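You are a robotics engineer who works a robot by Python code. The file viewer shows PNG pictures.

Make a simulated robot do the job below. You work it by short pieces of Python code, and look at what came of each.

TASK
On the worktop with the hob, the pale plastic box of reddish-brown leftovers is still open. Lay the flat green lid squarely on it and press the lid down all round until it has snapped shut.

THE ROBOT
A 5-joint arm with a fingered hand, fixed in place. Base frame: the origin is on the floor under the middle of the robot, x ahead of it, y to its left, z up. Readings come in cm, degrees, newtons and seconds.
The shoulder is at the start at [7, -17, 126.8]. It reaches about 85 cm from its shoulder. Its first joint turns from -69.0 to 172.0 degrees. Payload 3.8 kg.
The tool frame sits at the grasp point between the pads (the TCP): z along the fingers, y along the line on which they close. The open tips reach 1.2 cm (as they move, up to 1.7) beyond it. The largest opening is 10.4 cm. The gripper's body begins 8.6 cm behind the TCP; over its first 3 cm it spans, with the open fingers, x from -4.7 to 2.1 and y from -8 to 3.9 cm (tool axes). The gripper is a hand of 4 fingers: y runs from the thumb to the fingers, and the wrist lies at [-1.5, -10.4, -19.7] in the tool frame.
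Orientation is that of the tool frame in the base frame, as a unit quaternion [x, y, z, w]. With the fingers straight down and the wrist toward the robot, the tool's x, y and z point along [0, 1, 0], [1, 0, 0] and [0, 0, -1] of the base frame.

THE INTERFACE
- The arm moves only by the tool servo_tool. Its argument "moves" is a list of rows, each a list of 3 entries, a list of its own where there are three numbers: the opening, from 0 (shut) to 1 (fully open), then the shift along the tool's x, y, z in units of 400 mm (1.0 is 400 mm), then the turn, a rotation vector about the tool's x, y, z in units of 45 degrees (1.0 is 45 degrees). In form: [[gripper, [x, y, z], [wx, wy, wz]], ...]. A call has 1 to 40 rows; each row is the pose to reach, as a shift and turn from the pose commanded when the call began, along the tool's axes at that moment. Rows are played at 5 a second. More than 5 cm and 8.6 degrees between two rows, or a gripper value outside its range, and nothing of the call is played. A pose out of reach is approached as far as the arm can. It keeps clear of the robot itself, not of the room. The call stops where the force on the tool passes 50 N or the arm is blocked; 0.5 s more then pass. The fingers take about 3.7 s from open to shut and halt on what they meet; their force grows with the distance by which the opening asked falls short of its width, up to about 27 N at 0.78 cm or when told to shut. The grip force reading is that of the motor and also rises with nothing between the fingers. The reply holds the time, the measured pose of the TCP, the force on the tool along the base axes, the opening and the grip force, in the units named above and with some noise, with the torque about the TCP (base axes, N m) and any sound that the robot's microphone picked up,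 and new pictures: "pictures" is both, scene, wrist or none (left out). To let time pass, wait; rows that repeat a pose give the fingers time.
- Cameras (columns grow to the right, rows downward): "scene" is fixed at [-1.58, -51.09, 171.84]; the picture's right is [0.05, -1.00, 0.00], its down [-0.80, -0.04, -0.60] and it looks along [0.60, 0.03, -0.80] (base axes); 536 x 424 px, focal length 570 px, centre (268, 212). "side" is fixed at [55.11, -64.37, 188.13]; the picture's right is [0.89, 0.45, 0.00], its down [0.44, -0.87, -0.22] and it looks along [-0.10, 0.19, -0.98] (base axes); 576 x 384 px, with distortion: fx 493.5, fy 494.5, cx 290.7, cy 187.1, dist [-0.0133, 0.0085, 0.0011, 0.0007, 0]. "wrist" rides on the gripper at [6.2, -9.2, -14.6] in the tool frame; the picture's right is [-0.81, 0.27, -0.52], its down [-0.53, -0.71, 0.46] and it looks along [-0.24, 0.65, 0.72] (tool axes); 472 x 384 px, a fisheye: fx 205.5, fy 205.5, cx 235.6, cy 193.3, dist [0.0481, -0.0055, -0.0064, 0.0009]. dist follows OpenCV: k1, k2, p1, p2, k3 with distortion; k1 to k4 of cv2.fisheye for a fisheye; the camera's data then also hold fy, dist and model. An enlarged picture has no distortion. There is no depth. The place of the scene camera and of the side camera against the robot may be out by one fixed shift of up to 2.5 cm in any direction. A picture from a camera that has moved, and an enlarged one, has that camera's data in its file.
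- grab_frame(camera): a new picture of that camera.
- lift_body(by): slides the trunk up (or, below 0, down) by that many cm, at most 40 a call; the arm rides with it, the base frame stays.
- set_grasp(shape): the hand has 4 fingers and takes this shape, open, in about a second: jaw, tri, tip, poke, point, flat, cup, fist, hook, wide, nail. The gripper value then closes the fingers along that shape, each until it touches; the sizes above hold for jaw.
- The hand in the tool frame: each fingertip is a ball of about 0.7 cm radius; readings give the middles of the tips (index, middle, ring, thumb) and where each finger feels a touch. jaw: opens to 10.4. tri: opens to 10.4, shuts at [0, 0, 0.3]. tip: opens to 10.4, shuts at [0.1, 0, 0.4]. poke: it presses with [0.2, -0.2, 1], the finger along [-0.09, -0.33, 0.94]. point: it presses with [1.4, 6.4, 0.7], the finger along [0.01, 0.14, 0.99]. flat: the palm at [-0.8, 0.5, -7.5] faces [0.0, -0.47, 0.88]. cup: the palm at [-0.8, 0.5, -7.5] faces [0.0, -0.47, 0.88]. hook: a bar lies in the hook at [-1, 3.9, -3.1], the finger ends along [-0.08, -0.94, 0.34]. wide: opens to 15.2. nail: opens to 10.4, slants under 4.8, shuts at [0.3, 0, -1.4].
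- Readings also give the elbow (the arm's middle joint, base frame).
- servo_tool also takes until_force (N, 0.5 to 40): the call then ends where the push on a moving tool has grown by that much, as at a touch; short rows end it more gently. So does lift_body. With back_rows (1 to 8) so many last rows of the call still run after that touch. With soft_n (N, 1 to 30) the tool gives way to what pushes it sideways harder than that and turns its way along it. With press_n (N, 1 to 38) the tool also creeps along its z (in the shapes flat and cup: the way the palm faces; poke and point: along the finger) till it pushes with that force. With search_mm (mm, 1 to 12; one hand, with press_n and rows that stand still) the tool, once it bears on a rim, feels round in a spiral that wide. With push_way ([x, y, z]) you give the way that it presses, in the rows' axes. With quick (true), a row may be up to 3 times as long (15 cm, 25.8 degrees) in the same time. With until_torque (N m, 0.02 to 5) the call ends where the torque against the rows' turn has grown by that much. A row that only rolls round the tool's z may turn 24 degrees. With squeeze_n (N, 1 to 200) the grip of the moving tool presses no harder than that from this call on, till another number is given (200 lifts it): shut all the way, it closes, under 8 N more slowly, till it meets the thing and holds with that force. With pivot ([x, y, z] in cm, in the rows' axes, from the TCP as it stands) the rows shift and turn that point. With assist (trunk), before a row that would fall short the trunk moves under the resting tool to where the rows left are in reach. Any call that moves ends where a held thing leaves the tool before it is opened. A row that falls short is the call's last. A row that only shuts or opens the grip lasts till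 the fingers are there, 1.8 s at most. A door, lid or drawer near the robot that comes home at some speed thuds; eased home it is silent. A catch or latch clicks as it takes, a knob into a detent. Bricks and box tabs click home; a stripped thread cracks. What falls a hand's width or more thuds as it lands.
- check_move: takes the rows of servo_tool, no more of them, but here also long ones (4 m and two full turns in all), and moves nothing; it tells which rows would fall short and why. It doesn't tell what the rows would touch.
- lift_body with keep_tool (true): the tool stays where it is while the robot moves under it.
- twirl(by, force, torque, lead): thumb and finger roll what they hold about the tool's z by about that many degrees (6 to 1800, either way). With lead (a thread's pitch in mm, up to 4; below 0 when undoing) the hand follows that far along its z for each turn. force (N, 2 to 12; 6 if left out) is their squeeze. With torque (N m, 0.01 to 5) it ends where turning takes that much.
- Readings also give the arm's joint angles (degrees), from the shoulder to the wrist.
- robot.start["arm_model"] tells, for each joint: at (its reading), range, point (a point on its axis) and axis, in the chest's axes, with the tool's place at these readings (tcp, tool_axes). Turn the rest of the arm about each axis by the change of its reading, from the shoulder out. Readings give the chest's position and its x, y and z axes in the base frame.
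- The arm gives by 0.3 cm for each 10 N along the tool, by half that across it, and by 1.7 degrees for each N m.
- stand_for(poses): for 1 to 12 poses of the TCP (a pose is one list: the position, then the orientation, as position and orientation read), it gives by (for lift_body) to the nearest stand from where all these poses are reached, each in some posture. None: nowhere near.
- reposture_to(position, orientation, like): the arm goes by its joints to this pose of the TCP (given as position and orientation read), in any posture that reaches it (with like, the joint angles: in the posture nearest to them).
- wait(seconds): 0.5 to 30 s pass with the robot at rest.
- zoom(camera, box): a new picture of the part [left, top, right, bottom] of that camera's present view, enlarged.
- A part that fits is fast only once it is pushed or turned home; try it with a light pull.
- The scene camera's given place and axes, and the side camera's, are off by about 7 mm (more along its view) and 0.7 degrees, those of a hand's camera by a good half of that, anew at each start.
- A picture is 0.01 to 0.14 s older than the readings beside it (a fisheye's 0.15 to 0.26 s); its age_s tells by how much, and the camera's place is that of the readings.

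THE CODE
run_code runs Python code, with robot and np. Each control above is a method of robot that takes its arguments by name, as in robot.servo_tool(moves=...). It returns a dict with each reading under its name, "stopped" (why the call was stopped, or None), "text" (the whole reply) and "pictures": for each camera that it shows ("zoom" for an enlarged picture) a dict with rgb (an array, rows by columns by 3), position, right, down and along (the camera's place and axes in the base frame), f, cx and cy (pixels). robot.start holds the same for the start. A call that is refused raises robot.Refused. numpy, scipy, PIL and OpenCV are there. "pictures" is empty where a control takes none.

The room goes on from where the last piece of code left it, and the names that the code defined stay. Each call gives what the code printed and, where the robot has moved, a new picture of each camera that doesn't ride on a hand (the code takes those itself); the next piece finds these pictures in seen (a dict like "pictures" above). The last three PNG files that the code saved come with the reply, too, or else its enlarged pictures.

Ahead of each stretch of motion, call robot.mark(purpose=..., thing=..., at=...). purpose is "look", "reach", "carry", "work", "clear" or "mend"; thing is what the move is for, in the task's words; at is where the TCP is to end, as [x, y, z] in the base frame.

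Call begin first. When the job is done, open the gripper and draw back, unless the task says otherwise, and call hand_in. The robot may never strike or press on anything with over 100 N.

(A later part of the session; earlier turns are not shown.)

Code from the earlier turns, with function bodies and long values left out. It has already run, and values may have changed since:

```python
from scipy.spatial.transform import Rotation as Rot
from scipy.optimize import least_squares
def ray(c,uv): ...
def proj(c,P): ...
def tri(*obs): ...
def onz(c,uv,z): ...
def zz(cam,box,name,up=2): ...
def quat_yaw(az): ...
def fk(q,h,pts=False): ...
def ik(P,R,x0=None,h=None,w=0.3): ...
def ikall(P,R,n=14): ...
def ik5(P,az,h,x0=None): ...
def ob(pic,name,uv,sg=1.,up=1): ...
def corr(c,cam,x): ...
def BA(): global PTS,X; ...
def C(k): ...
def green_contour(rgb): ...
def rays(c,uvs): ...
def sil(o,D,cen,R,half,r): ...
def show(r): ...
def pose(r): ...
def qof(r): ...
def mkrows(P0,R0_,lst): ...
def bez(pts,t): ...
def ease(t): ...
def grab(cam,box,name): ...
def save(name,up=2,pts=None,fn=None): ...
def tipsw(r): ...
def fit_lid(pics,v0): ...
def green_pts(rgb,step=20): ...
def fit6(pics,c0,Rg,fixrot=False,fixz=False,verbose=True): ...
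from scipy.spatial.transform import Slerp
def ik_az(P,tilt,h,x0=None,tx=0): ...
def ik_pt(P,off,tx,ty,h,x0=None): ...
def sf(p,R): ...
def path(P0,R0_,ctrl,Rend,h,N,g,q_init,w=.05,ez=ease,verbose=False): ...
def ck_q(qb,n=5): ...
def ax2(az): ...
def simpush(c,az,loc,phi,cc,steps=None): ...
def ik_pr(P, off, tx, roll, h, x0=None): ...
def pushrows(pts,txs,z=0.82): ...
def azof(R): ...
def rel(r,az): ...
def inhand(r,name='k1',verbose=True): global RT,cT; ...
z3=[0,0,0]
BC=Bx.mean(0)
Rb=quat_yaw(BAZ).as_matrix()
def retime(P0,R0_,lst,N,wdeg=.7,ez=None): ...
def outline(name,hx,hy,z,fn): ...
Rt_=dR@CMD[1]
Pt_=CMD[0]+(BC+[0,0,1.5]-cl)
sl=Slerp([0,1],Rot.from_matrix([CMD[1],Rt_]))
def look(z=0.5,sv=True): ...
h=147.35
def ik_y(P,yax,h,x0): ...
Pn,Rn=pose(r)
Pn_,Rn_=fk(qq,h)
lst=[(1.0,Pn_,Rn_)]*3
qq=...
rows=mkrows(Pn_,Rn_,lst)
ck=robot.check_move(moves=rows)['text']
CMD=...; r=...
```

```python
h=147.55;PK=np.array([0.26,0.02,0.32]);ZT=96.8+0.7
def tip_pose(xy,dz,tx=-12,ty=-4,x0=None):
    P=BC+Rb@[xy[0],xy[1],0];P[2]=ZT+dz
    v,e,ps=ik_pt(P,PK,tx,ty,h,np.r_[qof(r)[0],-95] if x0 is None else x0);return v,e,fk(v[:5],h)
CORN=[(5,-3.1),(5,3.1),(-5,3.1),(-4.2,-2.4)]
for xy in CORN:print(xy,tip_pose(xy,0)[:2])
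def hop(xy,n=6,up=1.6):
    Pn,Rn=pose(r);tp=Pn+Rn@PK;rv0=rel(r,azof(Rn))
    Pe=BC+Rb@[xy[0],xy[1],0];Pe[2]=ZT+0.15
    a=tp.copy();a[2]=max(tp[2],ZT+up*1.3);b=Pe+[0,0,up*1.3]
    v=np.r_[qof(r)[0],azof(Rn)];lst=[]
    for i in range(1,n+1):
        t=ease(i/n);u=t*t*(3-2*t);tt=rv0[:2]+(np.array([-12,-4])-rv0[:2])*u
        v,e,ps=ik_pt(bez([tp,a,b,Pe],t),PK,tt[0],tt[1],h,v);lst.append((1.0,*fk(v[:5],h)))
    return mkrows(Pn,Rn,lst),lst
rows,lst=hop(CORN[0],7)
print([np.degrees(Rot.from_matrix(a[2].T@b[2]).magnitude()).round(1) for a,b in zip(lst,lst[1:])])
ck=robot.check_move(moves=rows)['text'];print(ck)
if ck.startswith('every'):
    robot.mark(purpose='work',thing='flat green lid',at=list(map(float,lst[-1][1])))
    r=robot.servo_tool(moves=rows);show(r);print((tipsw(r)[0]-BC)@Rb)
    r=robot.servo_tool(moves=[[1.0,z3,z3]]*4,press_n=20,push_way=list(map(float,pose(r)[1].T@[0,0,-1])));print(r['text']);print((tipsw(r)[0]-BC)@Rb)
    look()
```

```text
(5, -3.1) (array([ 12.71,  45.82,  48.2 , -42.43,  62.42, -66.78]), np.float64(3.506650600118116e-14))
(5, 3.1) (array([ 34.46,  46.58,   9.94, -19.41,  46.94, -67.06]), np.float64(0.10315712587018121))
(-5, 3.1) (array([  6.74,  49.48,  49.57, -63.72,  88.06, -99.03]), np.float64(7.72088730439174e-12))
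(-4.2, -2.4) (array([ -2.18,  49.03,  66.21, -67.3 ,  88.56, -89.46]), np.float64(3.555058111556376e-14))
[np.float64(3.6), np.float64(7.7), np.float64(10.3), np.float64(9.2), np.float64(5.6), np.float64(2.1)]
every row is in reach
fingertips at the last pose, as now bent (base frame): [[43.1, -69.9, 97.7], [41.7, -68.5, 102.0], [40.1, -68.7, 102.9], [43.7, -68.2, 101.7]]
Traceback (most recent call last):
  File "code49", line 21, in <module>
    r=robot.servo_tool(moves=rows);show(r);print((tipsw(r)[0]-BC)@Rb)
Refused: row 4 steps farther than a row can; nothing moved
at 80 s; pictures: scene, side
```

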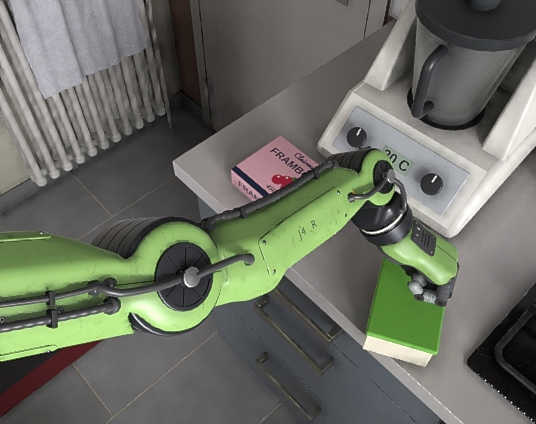

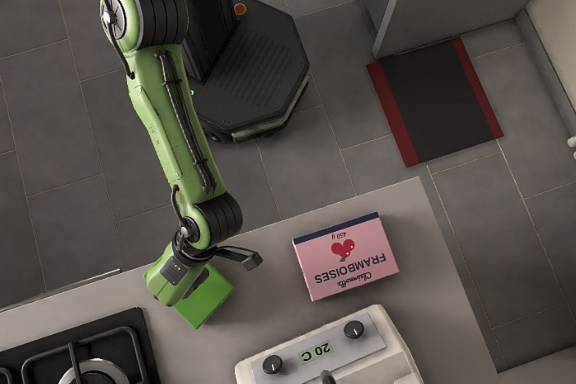

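```python
def ik_fix(P,az,tx,h,x0):
    yax=(quat_yaw(az)*Rot.from_rotvec(np.radians([tx,0,0]))).as_matrix()[:,1]
    def f(q):
        p,R=fk(q,h);return np.r_[p+R@PK-P,20*(R[:,1]-yax)]
    o=least_squares(f,x0,xtol=1e-12,ftol=1e-12);return o.x,np.linalg.norm(o.fun)
for hh in(147.5,145.5):
  for az,tx in[(-100,-8),(-92,-10),(-85,-10)]:
    for xy in CORN:
        P=BC+Rb@[xy[0],xy[1],0];P[2]=ZT
        q,e=ik_fix(P,az,tx,hh,qof(r)[0]);p,R=fk(q,hh)
        print(hh,az,tx,xy,q,round(e,2),np.degrees(Rot.from_matrix(quat_yaw(az).as_matrix().T@R).as_rotvec()),'finger lean',np.degrees(np.arccos(-(R@[-.09,-.33,.94])[2])).round(0))
```

```text
147.5 -100 -8 (5, -3.1) [ 11.15  45.74  50.18 -49.19 100.71] 0.65 [-6.21 19.55 -1.67] finger lean 19.0
147.5 -100 -8 (5, 3.1) [ 19.62  47.35  28.05 -28.89  97.59] 0.3 [-7.12 24.74 -1.9 ] finger lean 22.0
147.5 -100 -8 (-5, 3.1) [ 16.23  48.34  39.44 -65.42  78.96] 0.0 [-7.98 -9.57  0.67] finger lean 18.0
147.5 -100 -8 (-4.2, -2.4) [ 10.01  46.21  55.11 -75.82  84.8 ] 0.0 [-7.99 -8.26  0.58] finger lean 17.0
147.5 -92 -10 (5, -3.1) [  8.17  46.59  51.58 -43.59  96.49] 0.4 [-8.83 18.6  -1.82] finger lean 16.0
147.5 -92 -10 (5, 3.1) [ 22.75  47.18  24.48 -27.22  85.38] 0.0 [-9.92 17.74 -1.55] finger lean 15.0
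147.5 -92 -10 (-5, 3.1) [ 10.06  49.13  46.28 -63.38  76.87] 0.0 [ -9.97 -11.15   0.98] finger lean 19.0
147.5 -92 -10 (-4.2, -2.4) [  3.74  47.53  61.39 -71.75  83.76] 0.0 [-9.98 -7.95  0.7 ] finger lean 16.0
147.5 -85 -10 (5, -3.1) [ 12.46  45.74  48.58 -46.25  83.04] 0.0 [-9.98  9.14 -0.8 ] finger lean 10.0
147.5 -85 -10 (5, 3.1) [ 32.19  46.74  12.96 -23.98  69.06] 0.0 [-9.98  9.61 -0.84] finger lean 10.0
147.5 -85 -10 (-5, 3.1) [  7.86  49.54  48.48 -61.43  71.76] 0.0 [ -9.95 -14.43   1.26] finger lean 21.0
147.5 -85 -10 (-4.2, -2.4) [  1.95  48.07  62.94 -69.37  78.44] 0.0 [ -9.97 -11.03   0.96] finger lean 18.0
145.5 -100 -8 (5, -3.1) [  9.39  47.13  55.32 -53.53 101.92] 0.12 [-7.61 19.4  -1.41] finger lean 18.0
145.5 -100 -8 (5, 3.1) [ 23.47  47.97  30.45 -40.86  89.53] 0.0 [-7.95 16.12 -1.13] finger lean 15.0
145.5 -100 -8 (-5, 3.1) [ 17.25  49.35  41.6  -70.67  75.96] 0.0 [ -7.97 -12.66   0.89] finger lean 21.0
145.5 -100 -8 (-4.2, -2.4) [ 11.75  47.08  56.32 -80.87  81.29] 0.0 [ -7.97 -11.58   0.81] finger lean 20.0
145.5 -92 -10 (5, -3.1) [  9.97  47.24  54.74 -52.29  92.12] 0.0 [-9.95 13.37 -1.17] finger lean 12.0
145.5 -92 -10 (5, 3.1) [ 24.13  48.06  29.66 -39.19  79.81] 0.0 [-9.97 10.36 -0.91] finger lean 10.0
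145.5 -92 -10 (-5, 3.1) [ 11.12  50.12  48.47 -68.84  73.77] 0.0 [ -9.95 -14.48   1.27] finger lean 21.0
145.5 -92 -10 (-4.2, -2.4) [  5.71  48.31  62.65 -77.4   79.84] 0.0 [ -9.96 -11.81   1.03] finger lean 19.0
145.5 -85 -10 (5, -3.1) [ 14.45  46.41  51.24 -54.35  78.49] 0.0 [-10.     4.    -0.35] finger lean 9.0
145.5 -85 -10 (5, 3.1) [ 28.02  47.81  25.26 -37.73  68.39] 0.0 [-10.     3.87  -0.34] finger lean 9.0
145.5 -85 -10 (-5, 3.1) [  8.55  50.57  51.1  -66.93  69.03] 0.0 [ -9.92 -17.67   1.55] finger lean 24.0
145.5 -85 -10 (-4.2, -2.4) [  3.5   48.91  64.71 -74.99  74.98] 0.0 [ -9.95 -14.65   1.28] finger lean 22.0
at 80 s; pictures: none, as the robot has not moved
```

```python
def hop(xy,az,n=6,up=1.6,dz=0.15,tx=-10):
    Pn,Rn=pose(r);tp=Pn+Rn@PK;az0=azof(Rn);tx0=np.degrees(np.arcsin(-Rn[2,1]))
    Pe=BC+Rb@[xy[0],xy[1],0];Pe[2]=ZT+dz
    a=tp.copy();a[2]=max(tp[2],ZT+up*1.3);b=Pe.copy();b[2]=max(Pe[2],ZT+up*1.3)
    q=qof(r)[0];lst=[]
    for i in range(1,n+1):
        t=ease(i/n);u=t*t*(3-2*t)
        q,e=ik_fix(bez([tp,a,b,Pe],t),az0+(az-az0)*u,tx0+(tx-tx0)*u,h,q);lst.append((1.0,*fk(q,h)))
    return lst
lst=hop(CORN[0],-88,6,dz=2.15);rows=mkrows(*pose(r),lst)
ck=robot.check_move(moves=rows)['text'];print(ck)
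if ck.startswith('every'):
    robot.mark(purpose='work',thing='flat green lid',at=list(map(float,lst[-1][1]-[0,0,2.15])))
    r=robot.servo_tool(moves=rows);print((tipsw(r)[0]-BC)@Rb)
    r=robot.lift_body(by=-1.9);h=145.6;show(r);print((tipsw(r)[0]-BC)@Rb)
    r=robot.servo_tool(moves=[[1.0,z3,z3]]*4,press_n=20,push_way=list(map(float,pose(r)[1].T@[0,0,-1])));print(r['text']);print((tipsw(r)[0]-BC)@Rb)
    look()
```

```text
every row is in reach
fingertips at the last pose, as now bent (base frame): [[42.9, -69.9, 99.6], [41.2, -68.3, 103.8], [39.5, -68.0, 104.4], [43.3, -68.7, 103.9]]
[ 5.06 -3.2  -3.66]
{'stopped': None, 'time_s': 82.8, 'position': [42.76, -69.44, 98.05], 'orientation': [0.994, 0.021, 0.061, 0.087], 'force': [-0.3, -0.5, -0.7], 'torque': [-0.02, 0.01, -0.01], 'opening': 0.0, 'gripper_force': 0.0, 'shape': 'poke', 'fingertips': [[0.25, 0.02, 0.38], [-0.87, -0.41, -4.69], [-2.55, -0.74, -5.53], [0.61, -0.32, -4.08]], 'joint angles': [13.1, 46.7, 0.0, 53.0, 0.0, -55.2, 83.2], 'elbow': [15.39, -41.89, 123.61], 'trunk travel left (down, up)': [-90.8, 3.2], 'chest position': [0.07, 0.05, 145.54]}
[ 5.01 -3.11 -1.79]
time_s: 83.4
position: [42.74, -69.42, 97.77]
orientation: [0.994, 0.023, 0.063, 0.084]
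force: [-0.9, -0.3, 8.6]
mean force: [0.43, -0.3, 3.7]
torque: [-0.02, -0.02, 0.01]
opening: 0.0
gripper_force: 0.1
shape: poke
fingertips: [[0.25, 0.02, 0.38], [-0.87, -0.41, -4.69], [-2.55, -0.74, -5.53], [0.61, -0.32, -4.08]]
touch: [[0.05, 0.33, 0.97], -, -, -]
joint angles: [13.4, 46.5, 0.0, 51.9, 0.0, -54.0, 83.2]
elbow: [15.25, -41.65, 123.54]
out of reach, approached as far as the arm can: row 2 (row 2: the arm can't take that pose from this posture; short by 0.0 cm and 0.0 degrees)
joints allow a turn about the tool's z of: [0.0, 0.0]
trunk travel left (down, up): [-90.8, 3.2]
chest position: [-0.15, 0.08, 145.57]
chest axes: [[1.0, 0.0, 0.0006], [0.0, 1.0, -0.001], [-0.0006, 0.001, 1.0]]
[ 4.98 -3.13 -1.51]
['m1', 'm2'] centre [ 37.41 -71.22  96.41] rot [ 0.14 -0.12  0.03] res 0.012 [161, 117]
   in box frame [ 0.04  0.07 -0.49]
at 83 s; pictures: scene, side, m1.png, m2.png
```

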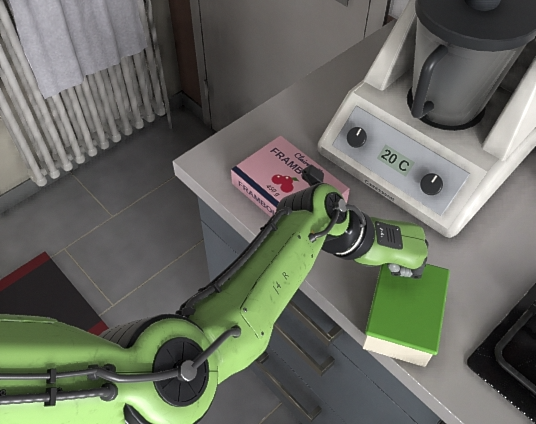

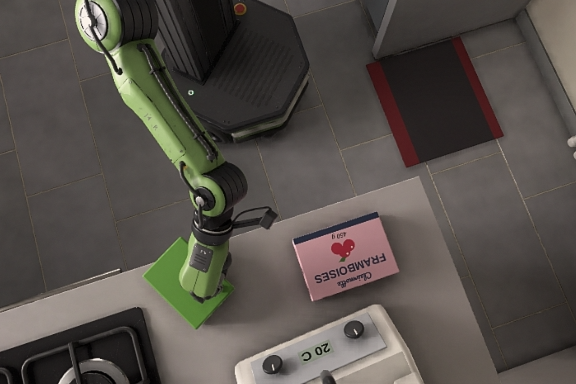

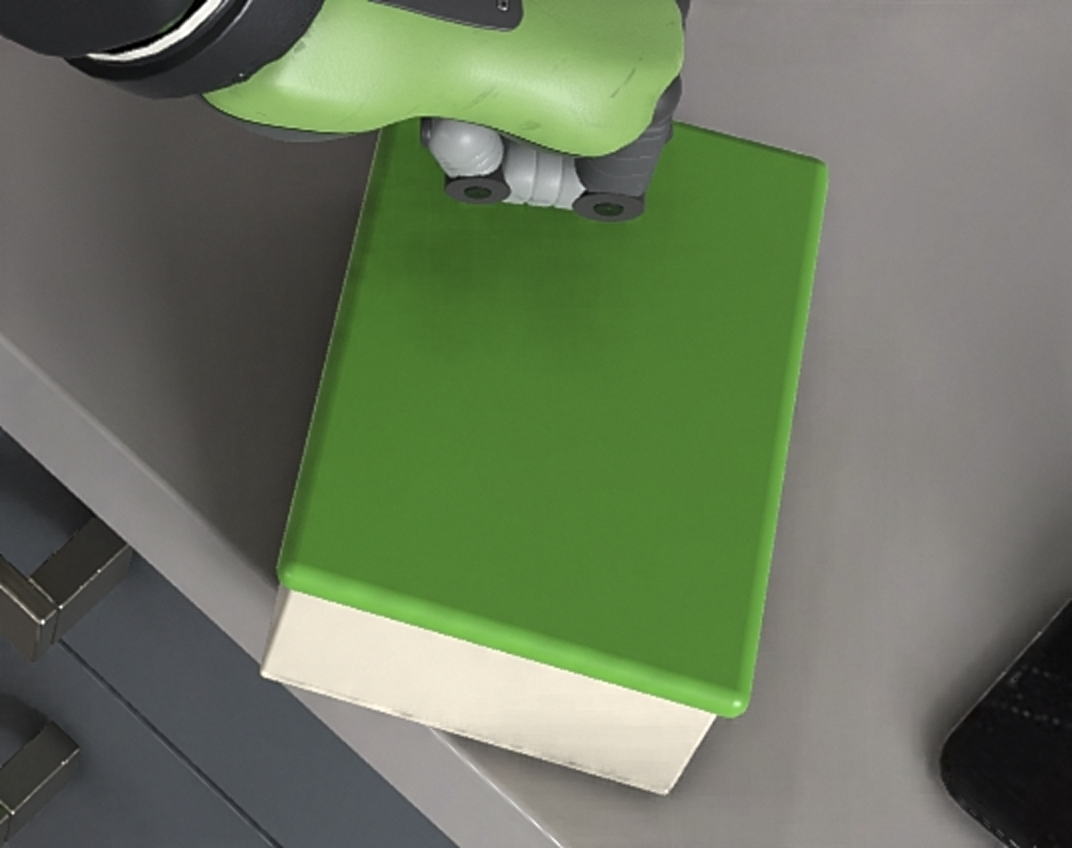

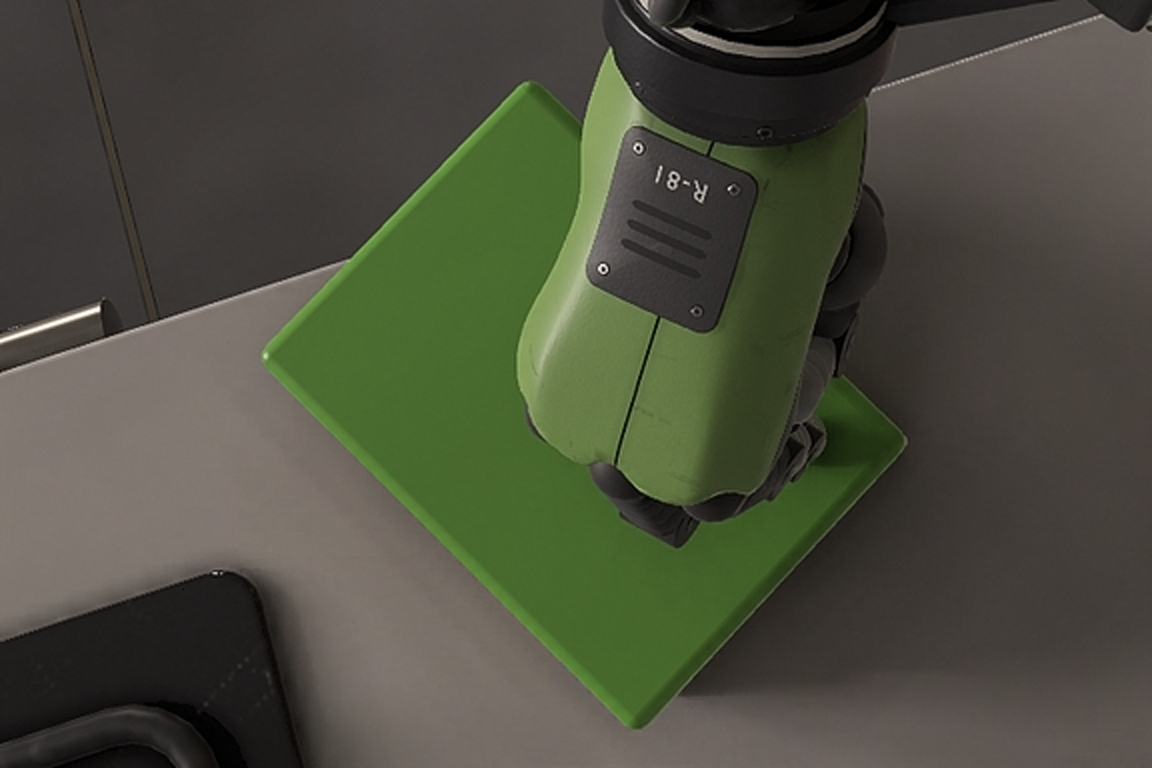

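```python
r=robot.lift_body(by=-0.5);print(r['text']);print((tipsw(r)[0]-BC)@Rb)
look()
```

```text
time_s: 84.2
position: [42.71, -69.45, 97.78]
orientation: [0.994, 0.022, 0.065, 0.089]
force: [-1.1, 0.4, 16.1]
torque: [-0.06, -0.01, -0.04]
opening: 0.0
gripper_force: 0.0
shape: poke
fingertips: [[0.32, 0.01, 0.18], [-0.87, -0.41, -4.69], [-2.55, -0.74, -5.53], [0.61, -0.32, -4.08]]
touch: [[-0.05, 0.32, 1.02], -, -, -]
joint angles: [13.2, 46.8, 0.0, 52.6, 0.0, -54.5, 83.4]
elbow: [15.02, -41.51, 123.28]
trunk travel left (down, up): [-90.3, 3.7]
chest position: [-0.28, 0.28, 145.06]
chest axes: [[1.0, -0.0002, 0.0018], [0.0002, 1.0, -0.002], [-0.0018, 0.002, 1.0]]
[ 4.99 -3.15 -1.72]
['m1', 'm2'] centre [ 37.43 -71.22  96.41] rot [ 0.11 -0.13  0.  ] res 0.011 [161, 116]
   in box frame [ 0.06  0.06 -0.48]
at 84 s; pictures: scene, side, m1.png, m2.png
```

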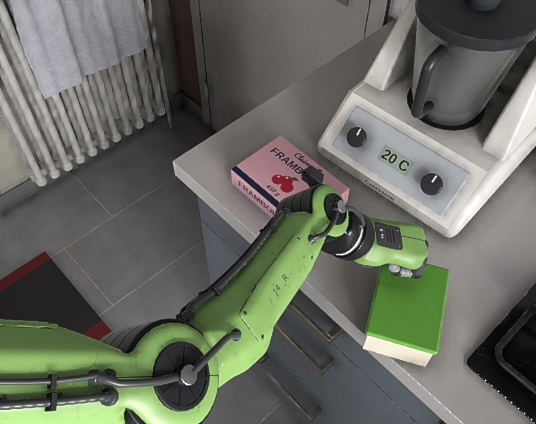

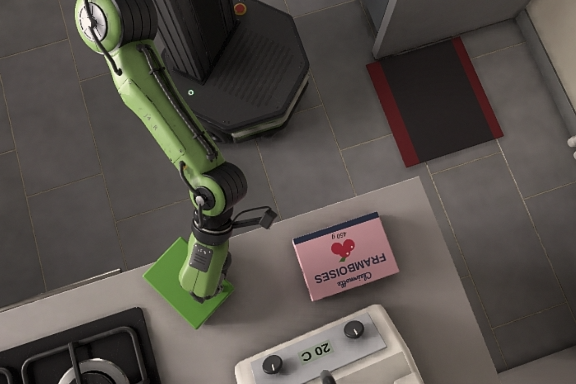

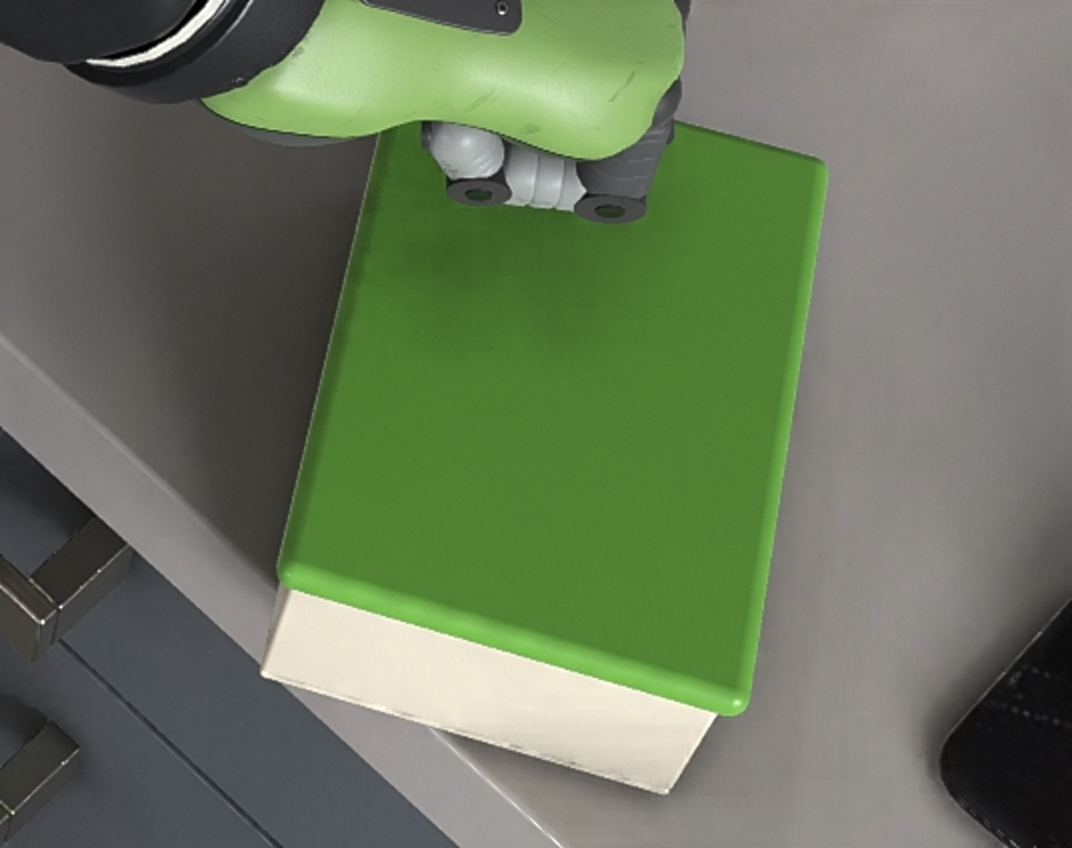

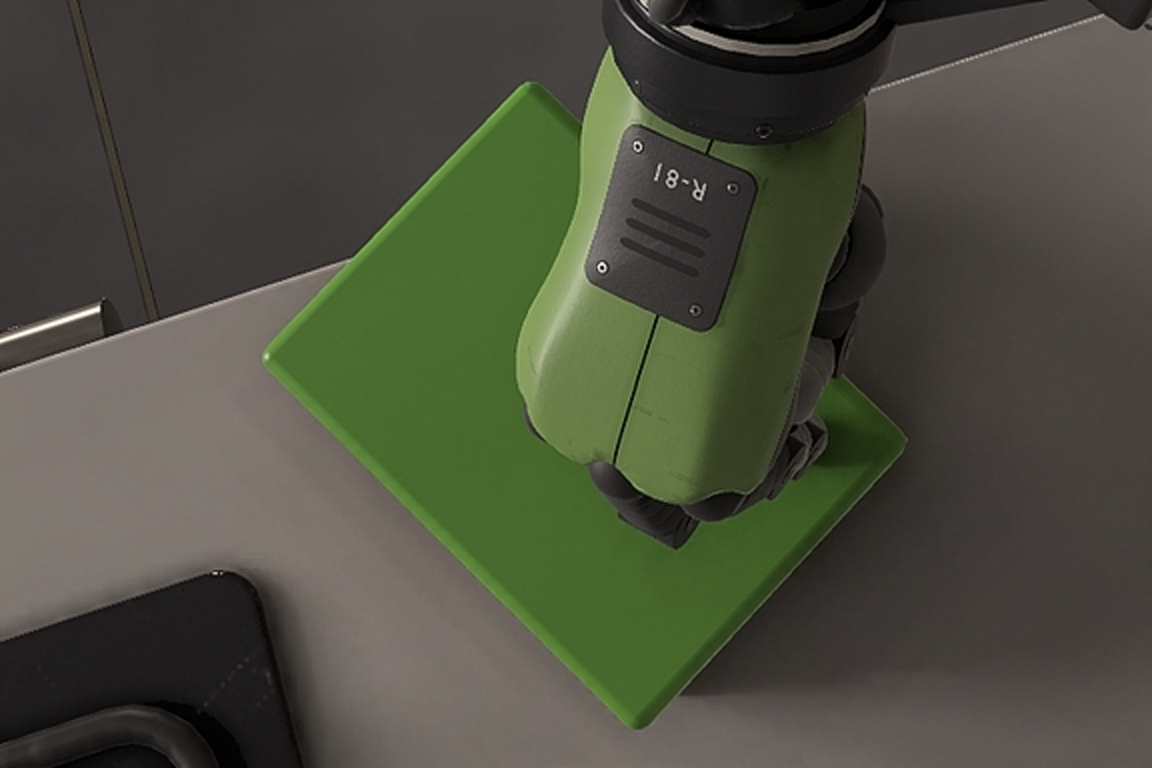

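```python
r=robot.lift_body(by=-0.9);print(r['text']);print((tipsw(r)[0]-BC)@Rb)
look()
```

```text
time_s: 85.0
position: [42.77, -69.44, 97.76]
orientation: [0.993, 0.022, 0.067, 0.094]
force: [-6.3, 0.9, 33.4]
torque: [-0.12, 0.05, -0.01]
opening: 0.0
gripper_force: 0.1
shape: poke
fingertips: [[0.18, -0.01, 0.33], [-0.87, -0.41, -4.69], [-2.55, -0.74, -5.53], [0.61, -0.32, -4.08]]
touch: [[-0.14, 0.34, 1.02], -, -, -]
joint angles: [13.5, 47.2, 0.0, 53.0, 0.0, -54.8, 83.3]
elbow: [15.11, -41.75, 122.45]
trunk travel left (down, up): [-89.4, 4.6]
chest position: [-0.37, 0.53, 144.22]
chest axes: [[1.0, -0.0005, 0.0038], [0.0005, 1.0, -0.0046], [-0.0038, 0.0046, 1.0]]
[ 4.94 -3.13 -1.54]
['m1', 'm2'] centre [ 37.45 -71.22  96.4 ] rot [ 0.11 -0.15  0.03] res 0.012 [162, 115]
   in box frame [ 0.08  0.06 -0.48]
at 85 s; pictures: scene, side, m1.png, m2.png
```

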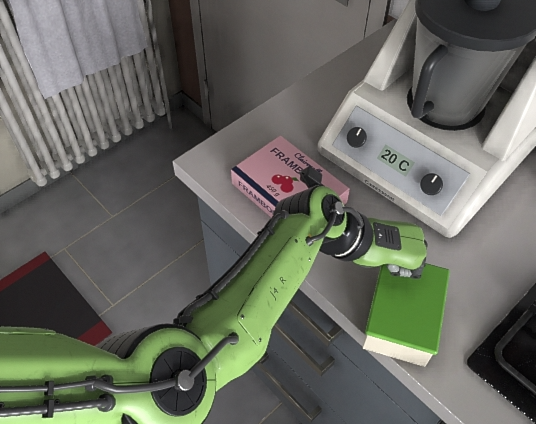

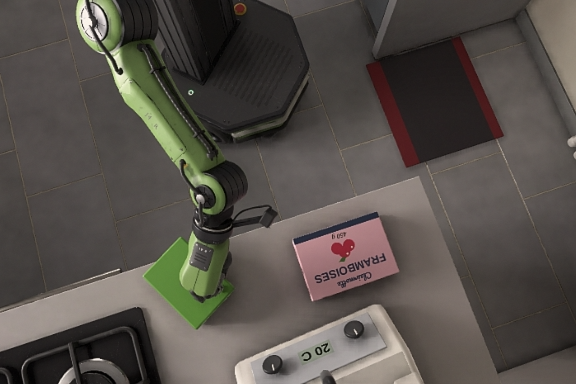

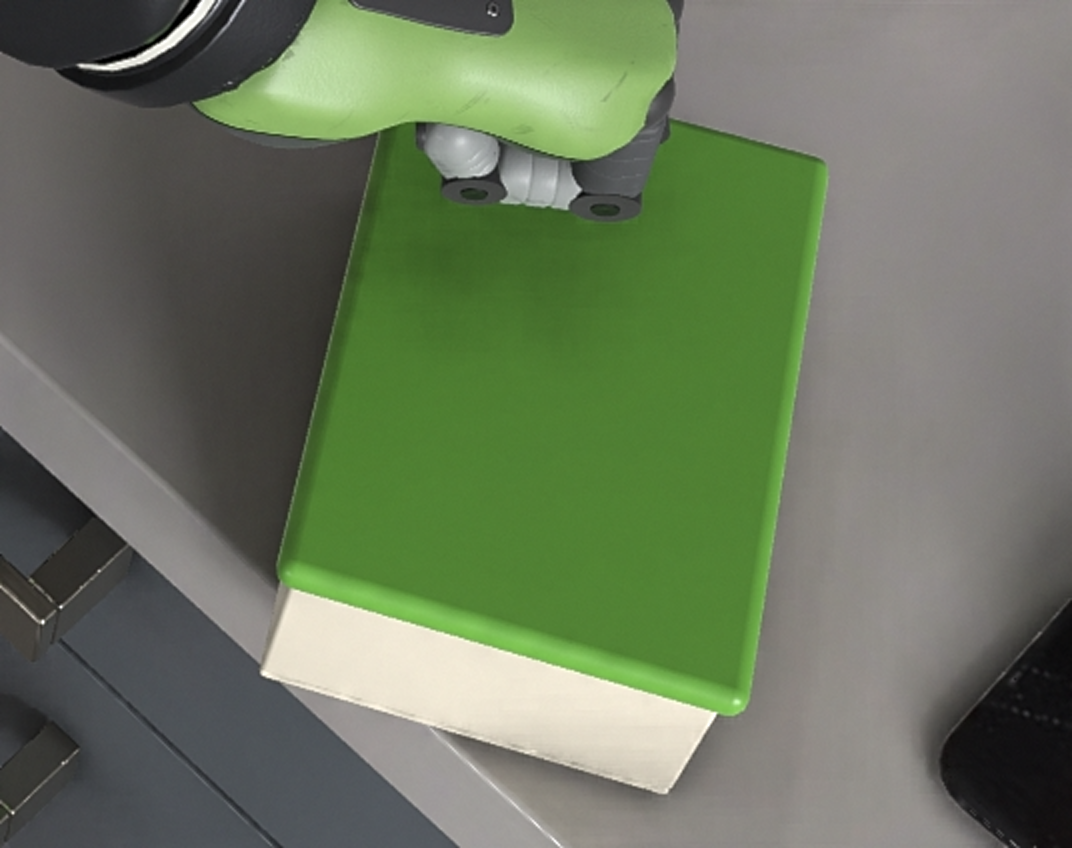

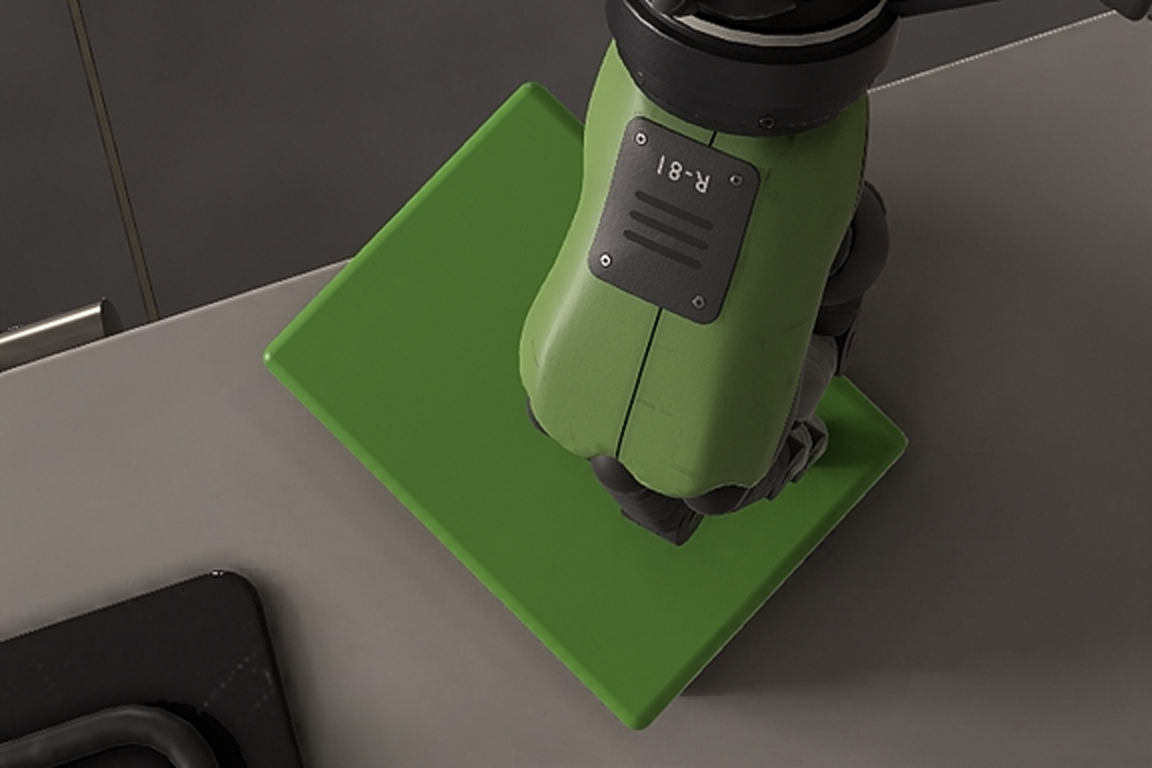

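```python
STD={'stopped','time_s','position','orientation','force','torque','opening','gripper_force','shape','fingertips','touch','joint angles','elbow',"joints allow a turn about the tool's z of",'trunk travel left (down, up)','chest position','chest axes','pictures','text'}
def brief(r,tag):print(tag,r['time_s'],'F',r['force'],'tip',(tipsw(r)[0]-BC)@Rb,r['stopped'],{k:r[k] for k in r if k not in STD})
DOWN=1.85
def press_at(xy,az,depth=1.7,n=6):
    global r,h,DOWN
    robot.mark(purpose='work',thing='flat green lid',at=list(map(float,BC+Rb@[xy[0],xy[1],-1.9])))
    r=robot.lift_body(by=DOWN);brief(r,'up')
    h=148.77-r['trunk travel left (down, up)'][1]
    lst=hop(xy,az,n,up=1.3);rows=mkrows(*pose(r),lst)
    ck=robot.check_move(moves=rows)['text']
    assert ck.startswith('every'),ck
    r=robot.servo_tool(moves=rows);brief(r,'hop')
    P,R=pose(r);DOWN=float((P+R@PK)[2]-ZT+depth-.15)
    r=robot.lift_body(by=-DOWN);brief(r,'press')
    return look(sv=True)
c,R=press_at(CORN[1],-90)
if np.linalg.norm(((c-BC)@Rb)[:2])<.25: c,R=press_at(CORN[2],-100,n=7)
```

```text
up 86.0 F [-0.2, 0.1, 1.2] tip [ 4.79 -3.16 -1.57] None {}
hop 87.6 F [0.3, -0.6, 0.9] tip [ 4.99  3.06 -1.75] None {}
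press 88.6 F [-3.6, -1.3, 26.3] tip [ 5.04  3.23 -1.68] None {}
['m1', 'm2'] centre [ 37.4  -71.35  96.3 ] rot [ 0.09 -0.95  0.3 ] res 0.007 [130, 83]
   in box frame [ 0.06  0.19 -0.38]
up 89.5 F [-0.5, 0.6, 0.3] tip [ 5.05  3.63 -1.58] None {}
hop 91.7 F [-1.0, 1.2, -0.4] tip [-4.97  3.12 -1.92] None {}
press 92.7 F [-3.5, 1.6, 26.3] tip [-4.89  3.16 -1.7 ] None {}
['m1', 'm2'] centre [ 37.51 -71.73  96.35] rot [-0.06  0.13  1.04] res 0.009 [115, 97]
   in box frame [ 0.27  0.53 -0.43]
at 93 s; pictures: scene, side, m1.png, m2.png
```

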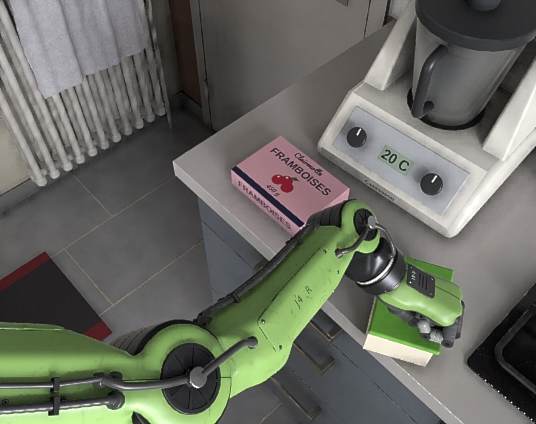

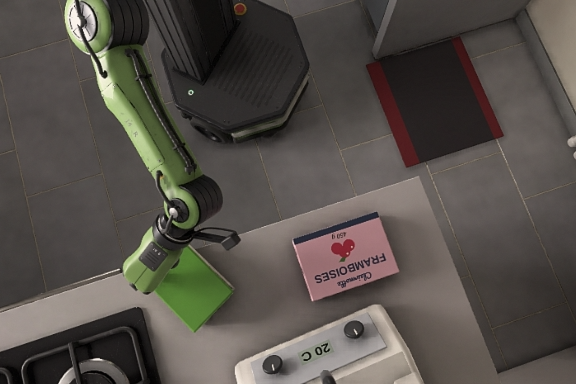

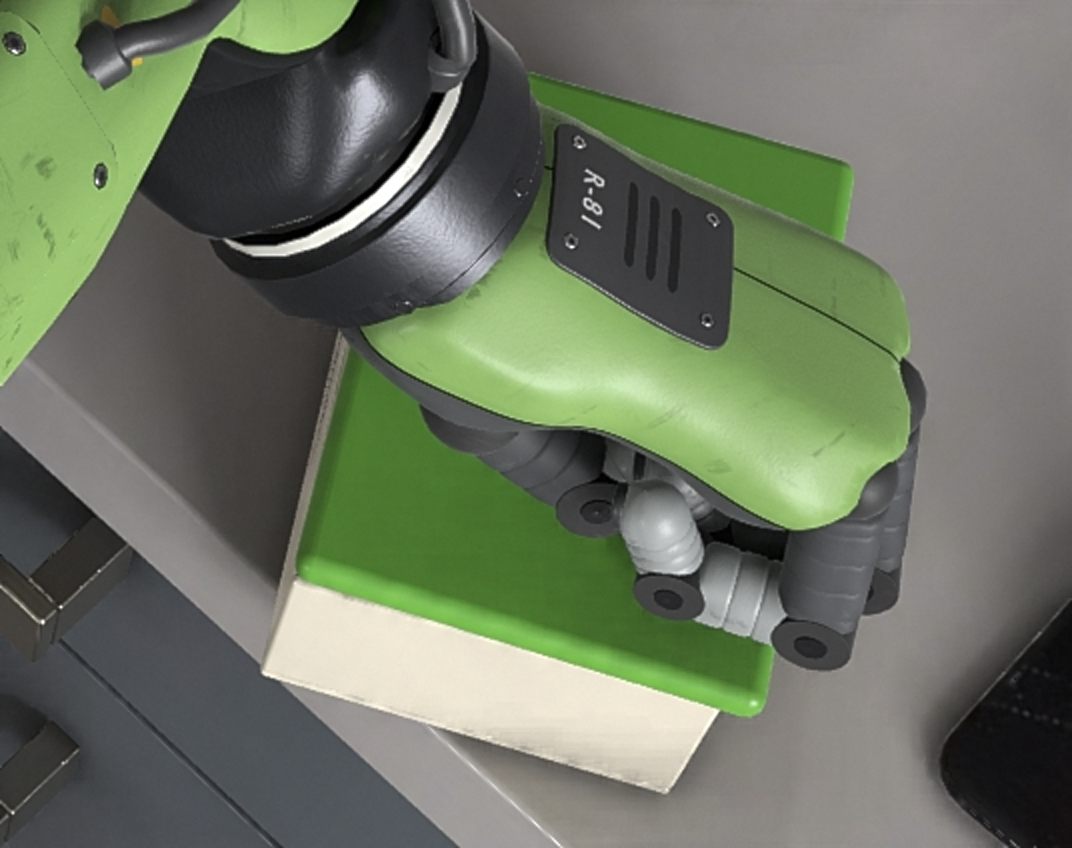

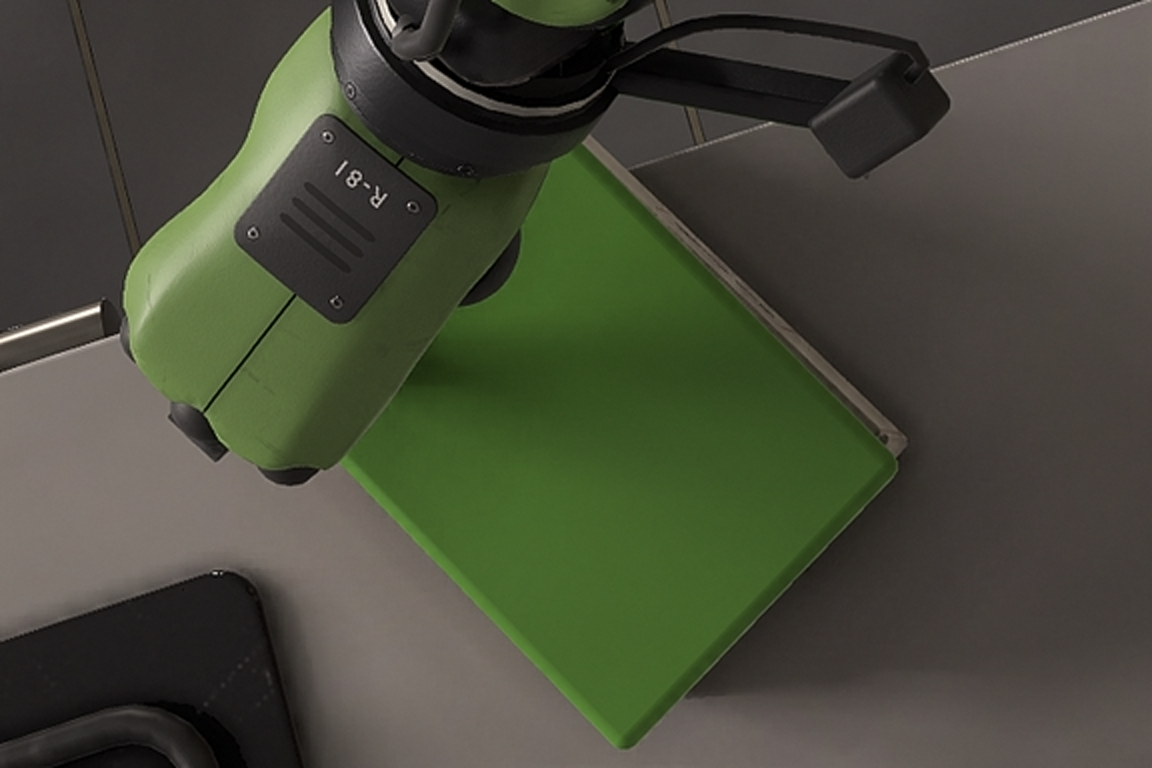

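```python
robot.mark(purpose='mend',thing='flat green lid',at=list(map(float,BC+[0,0,1.9])))
r=robot.lift_body(by=DOWN+0.4);brief(r,'up')
h=148.77-r['trunk travel left (down, up)'][1]
c,R=look(sv=False);off=(c-BC)@Rb
lst=hop(off[:2],-92,5,up=1.0,dz=0.1);rows=mkrows(*pose(r),lst)
r=robot.servo_tool(moves=rows);brief(r,'hop');CMD=list(lst[-1][1:])
def tipmove(ds,**kw):
    # small fingertip shifts (box axes, cumulative) from the commanded pose
    global r,CMD
    P0,R0_=CMD;tp=P0+R0_@PK;az=azof(R0_);tx=np.degrees(np.arcsin(-R0_[2,1]));q=qof(r)[0]
    q,e=ik_fix(tp,az,tx,h,q);P0,R0_=fk(q,h);lst=[]
    for d in ds:
        q,e=ik_fix(tp+Rb@np.array(d,float),az,tx,h,q);lst.append((1.0,*fk(q,h)))
    r=robot.servo_tool(moves=mkrows(P0,R0_,lst),**kw);CMD=list(lst[-1][1:]) if not r['stopped'] else list(pose(r))
tipmove([[0,0,.25],[0,0,.4],[0,0,.4]]);brief(r,'touch')
c,R=look()
```

```text
up 93.7 F [-0.3, -0.8, -0.9] tip [-4.88  2.81 -2.28] None {}
['m1', 'm2'] centre [ 37.58 -71.73  96.35] rot [-0.17  0.11  1.07] res 0.009 [112, 103]
   in box frame [ 0.34  0.5  -0.43]
hop 95.5 F [0.7, -1.3, 2.6] tip [ 0.34  0.75 -1.76] None {}
touch 96.2 F [0.4, -0.1, 8.9] tip [ 0.33  0.77 -1.68] None {}
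['m1', 'm2'] centre [ 37.59 -71.72  96.33] rot [-0.32 -0.11  1.13] res 0.007 [113, 87]
   in box frame [ 0.35  0.49 -0.41]
at 96 s; pictures: scene, side, m1.png, m2.png
```

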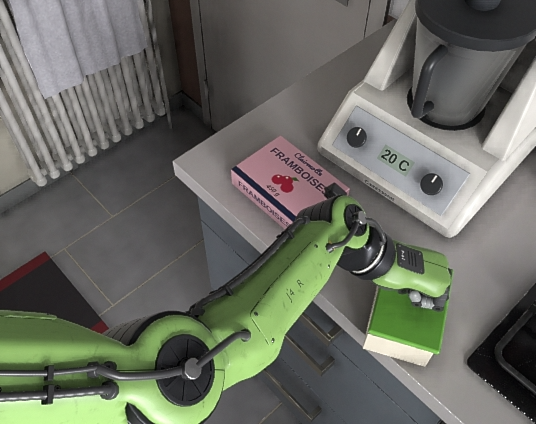

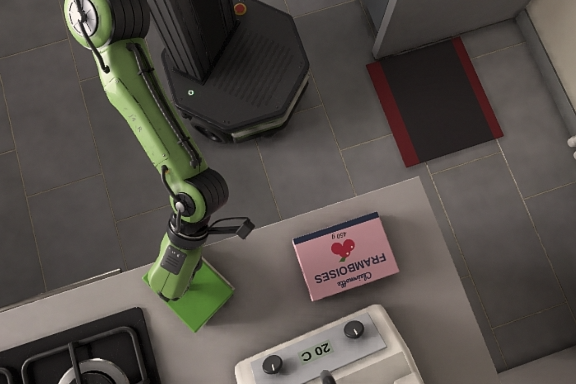

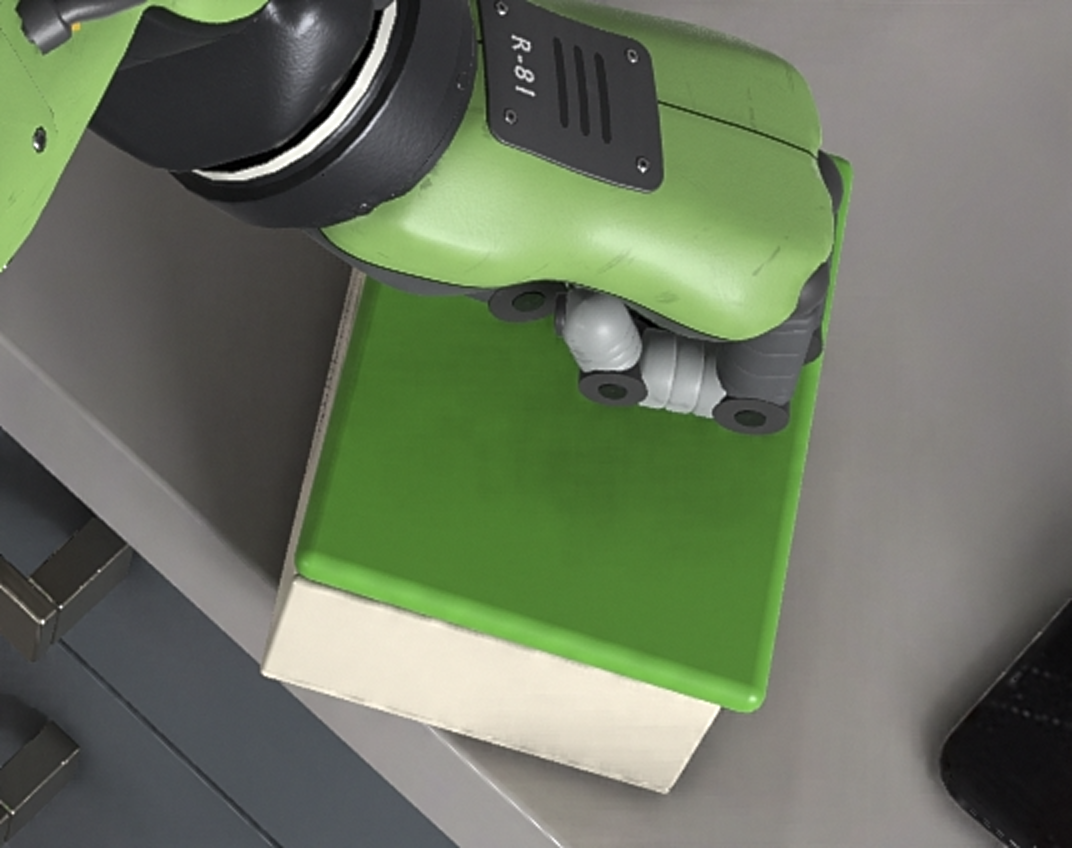

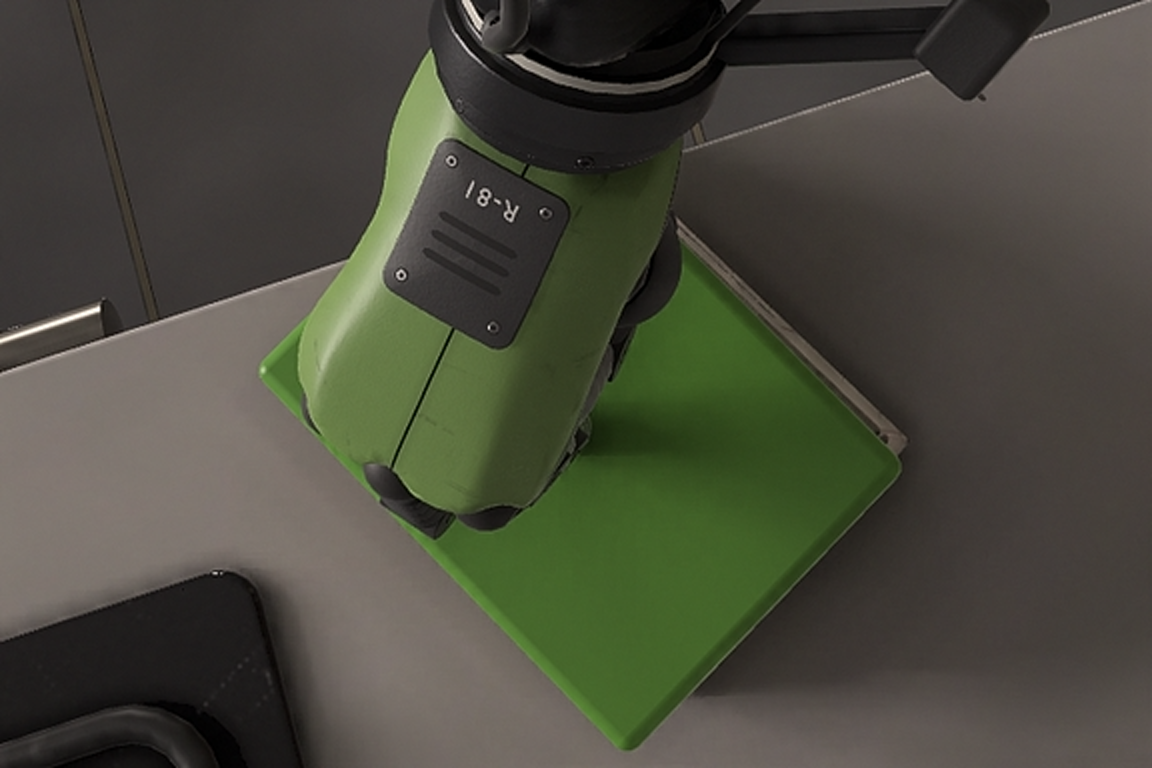

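```python
tipmove([[0,0,-.33],[-.12,-.17,-.35],[-.25,-.35,-.35],[-.38,-.54,-.35],[-.38,-.54,-.35]]);brief(r,'drag')
c,R=look()
```

```text
drag 97.7 F [0.1, 0.8, 2.7] tip [-0.18  0.24 -1.74] None {}
['m1', 'm2'] centre [ 37.25 -71.1   96.37] rot [-0.1  -0.2   0.89] res 0.008 [124, 94]
   in box frame [-0.15 -0.01 -0.45]
at 98 s; pictures: scene, side, m1.png, m2.png
```

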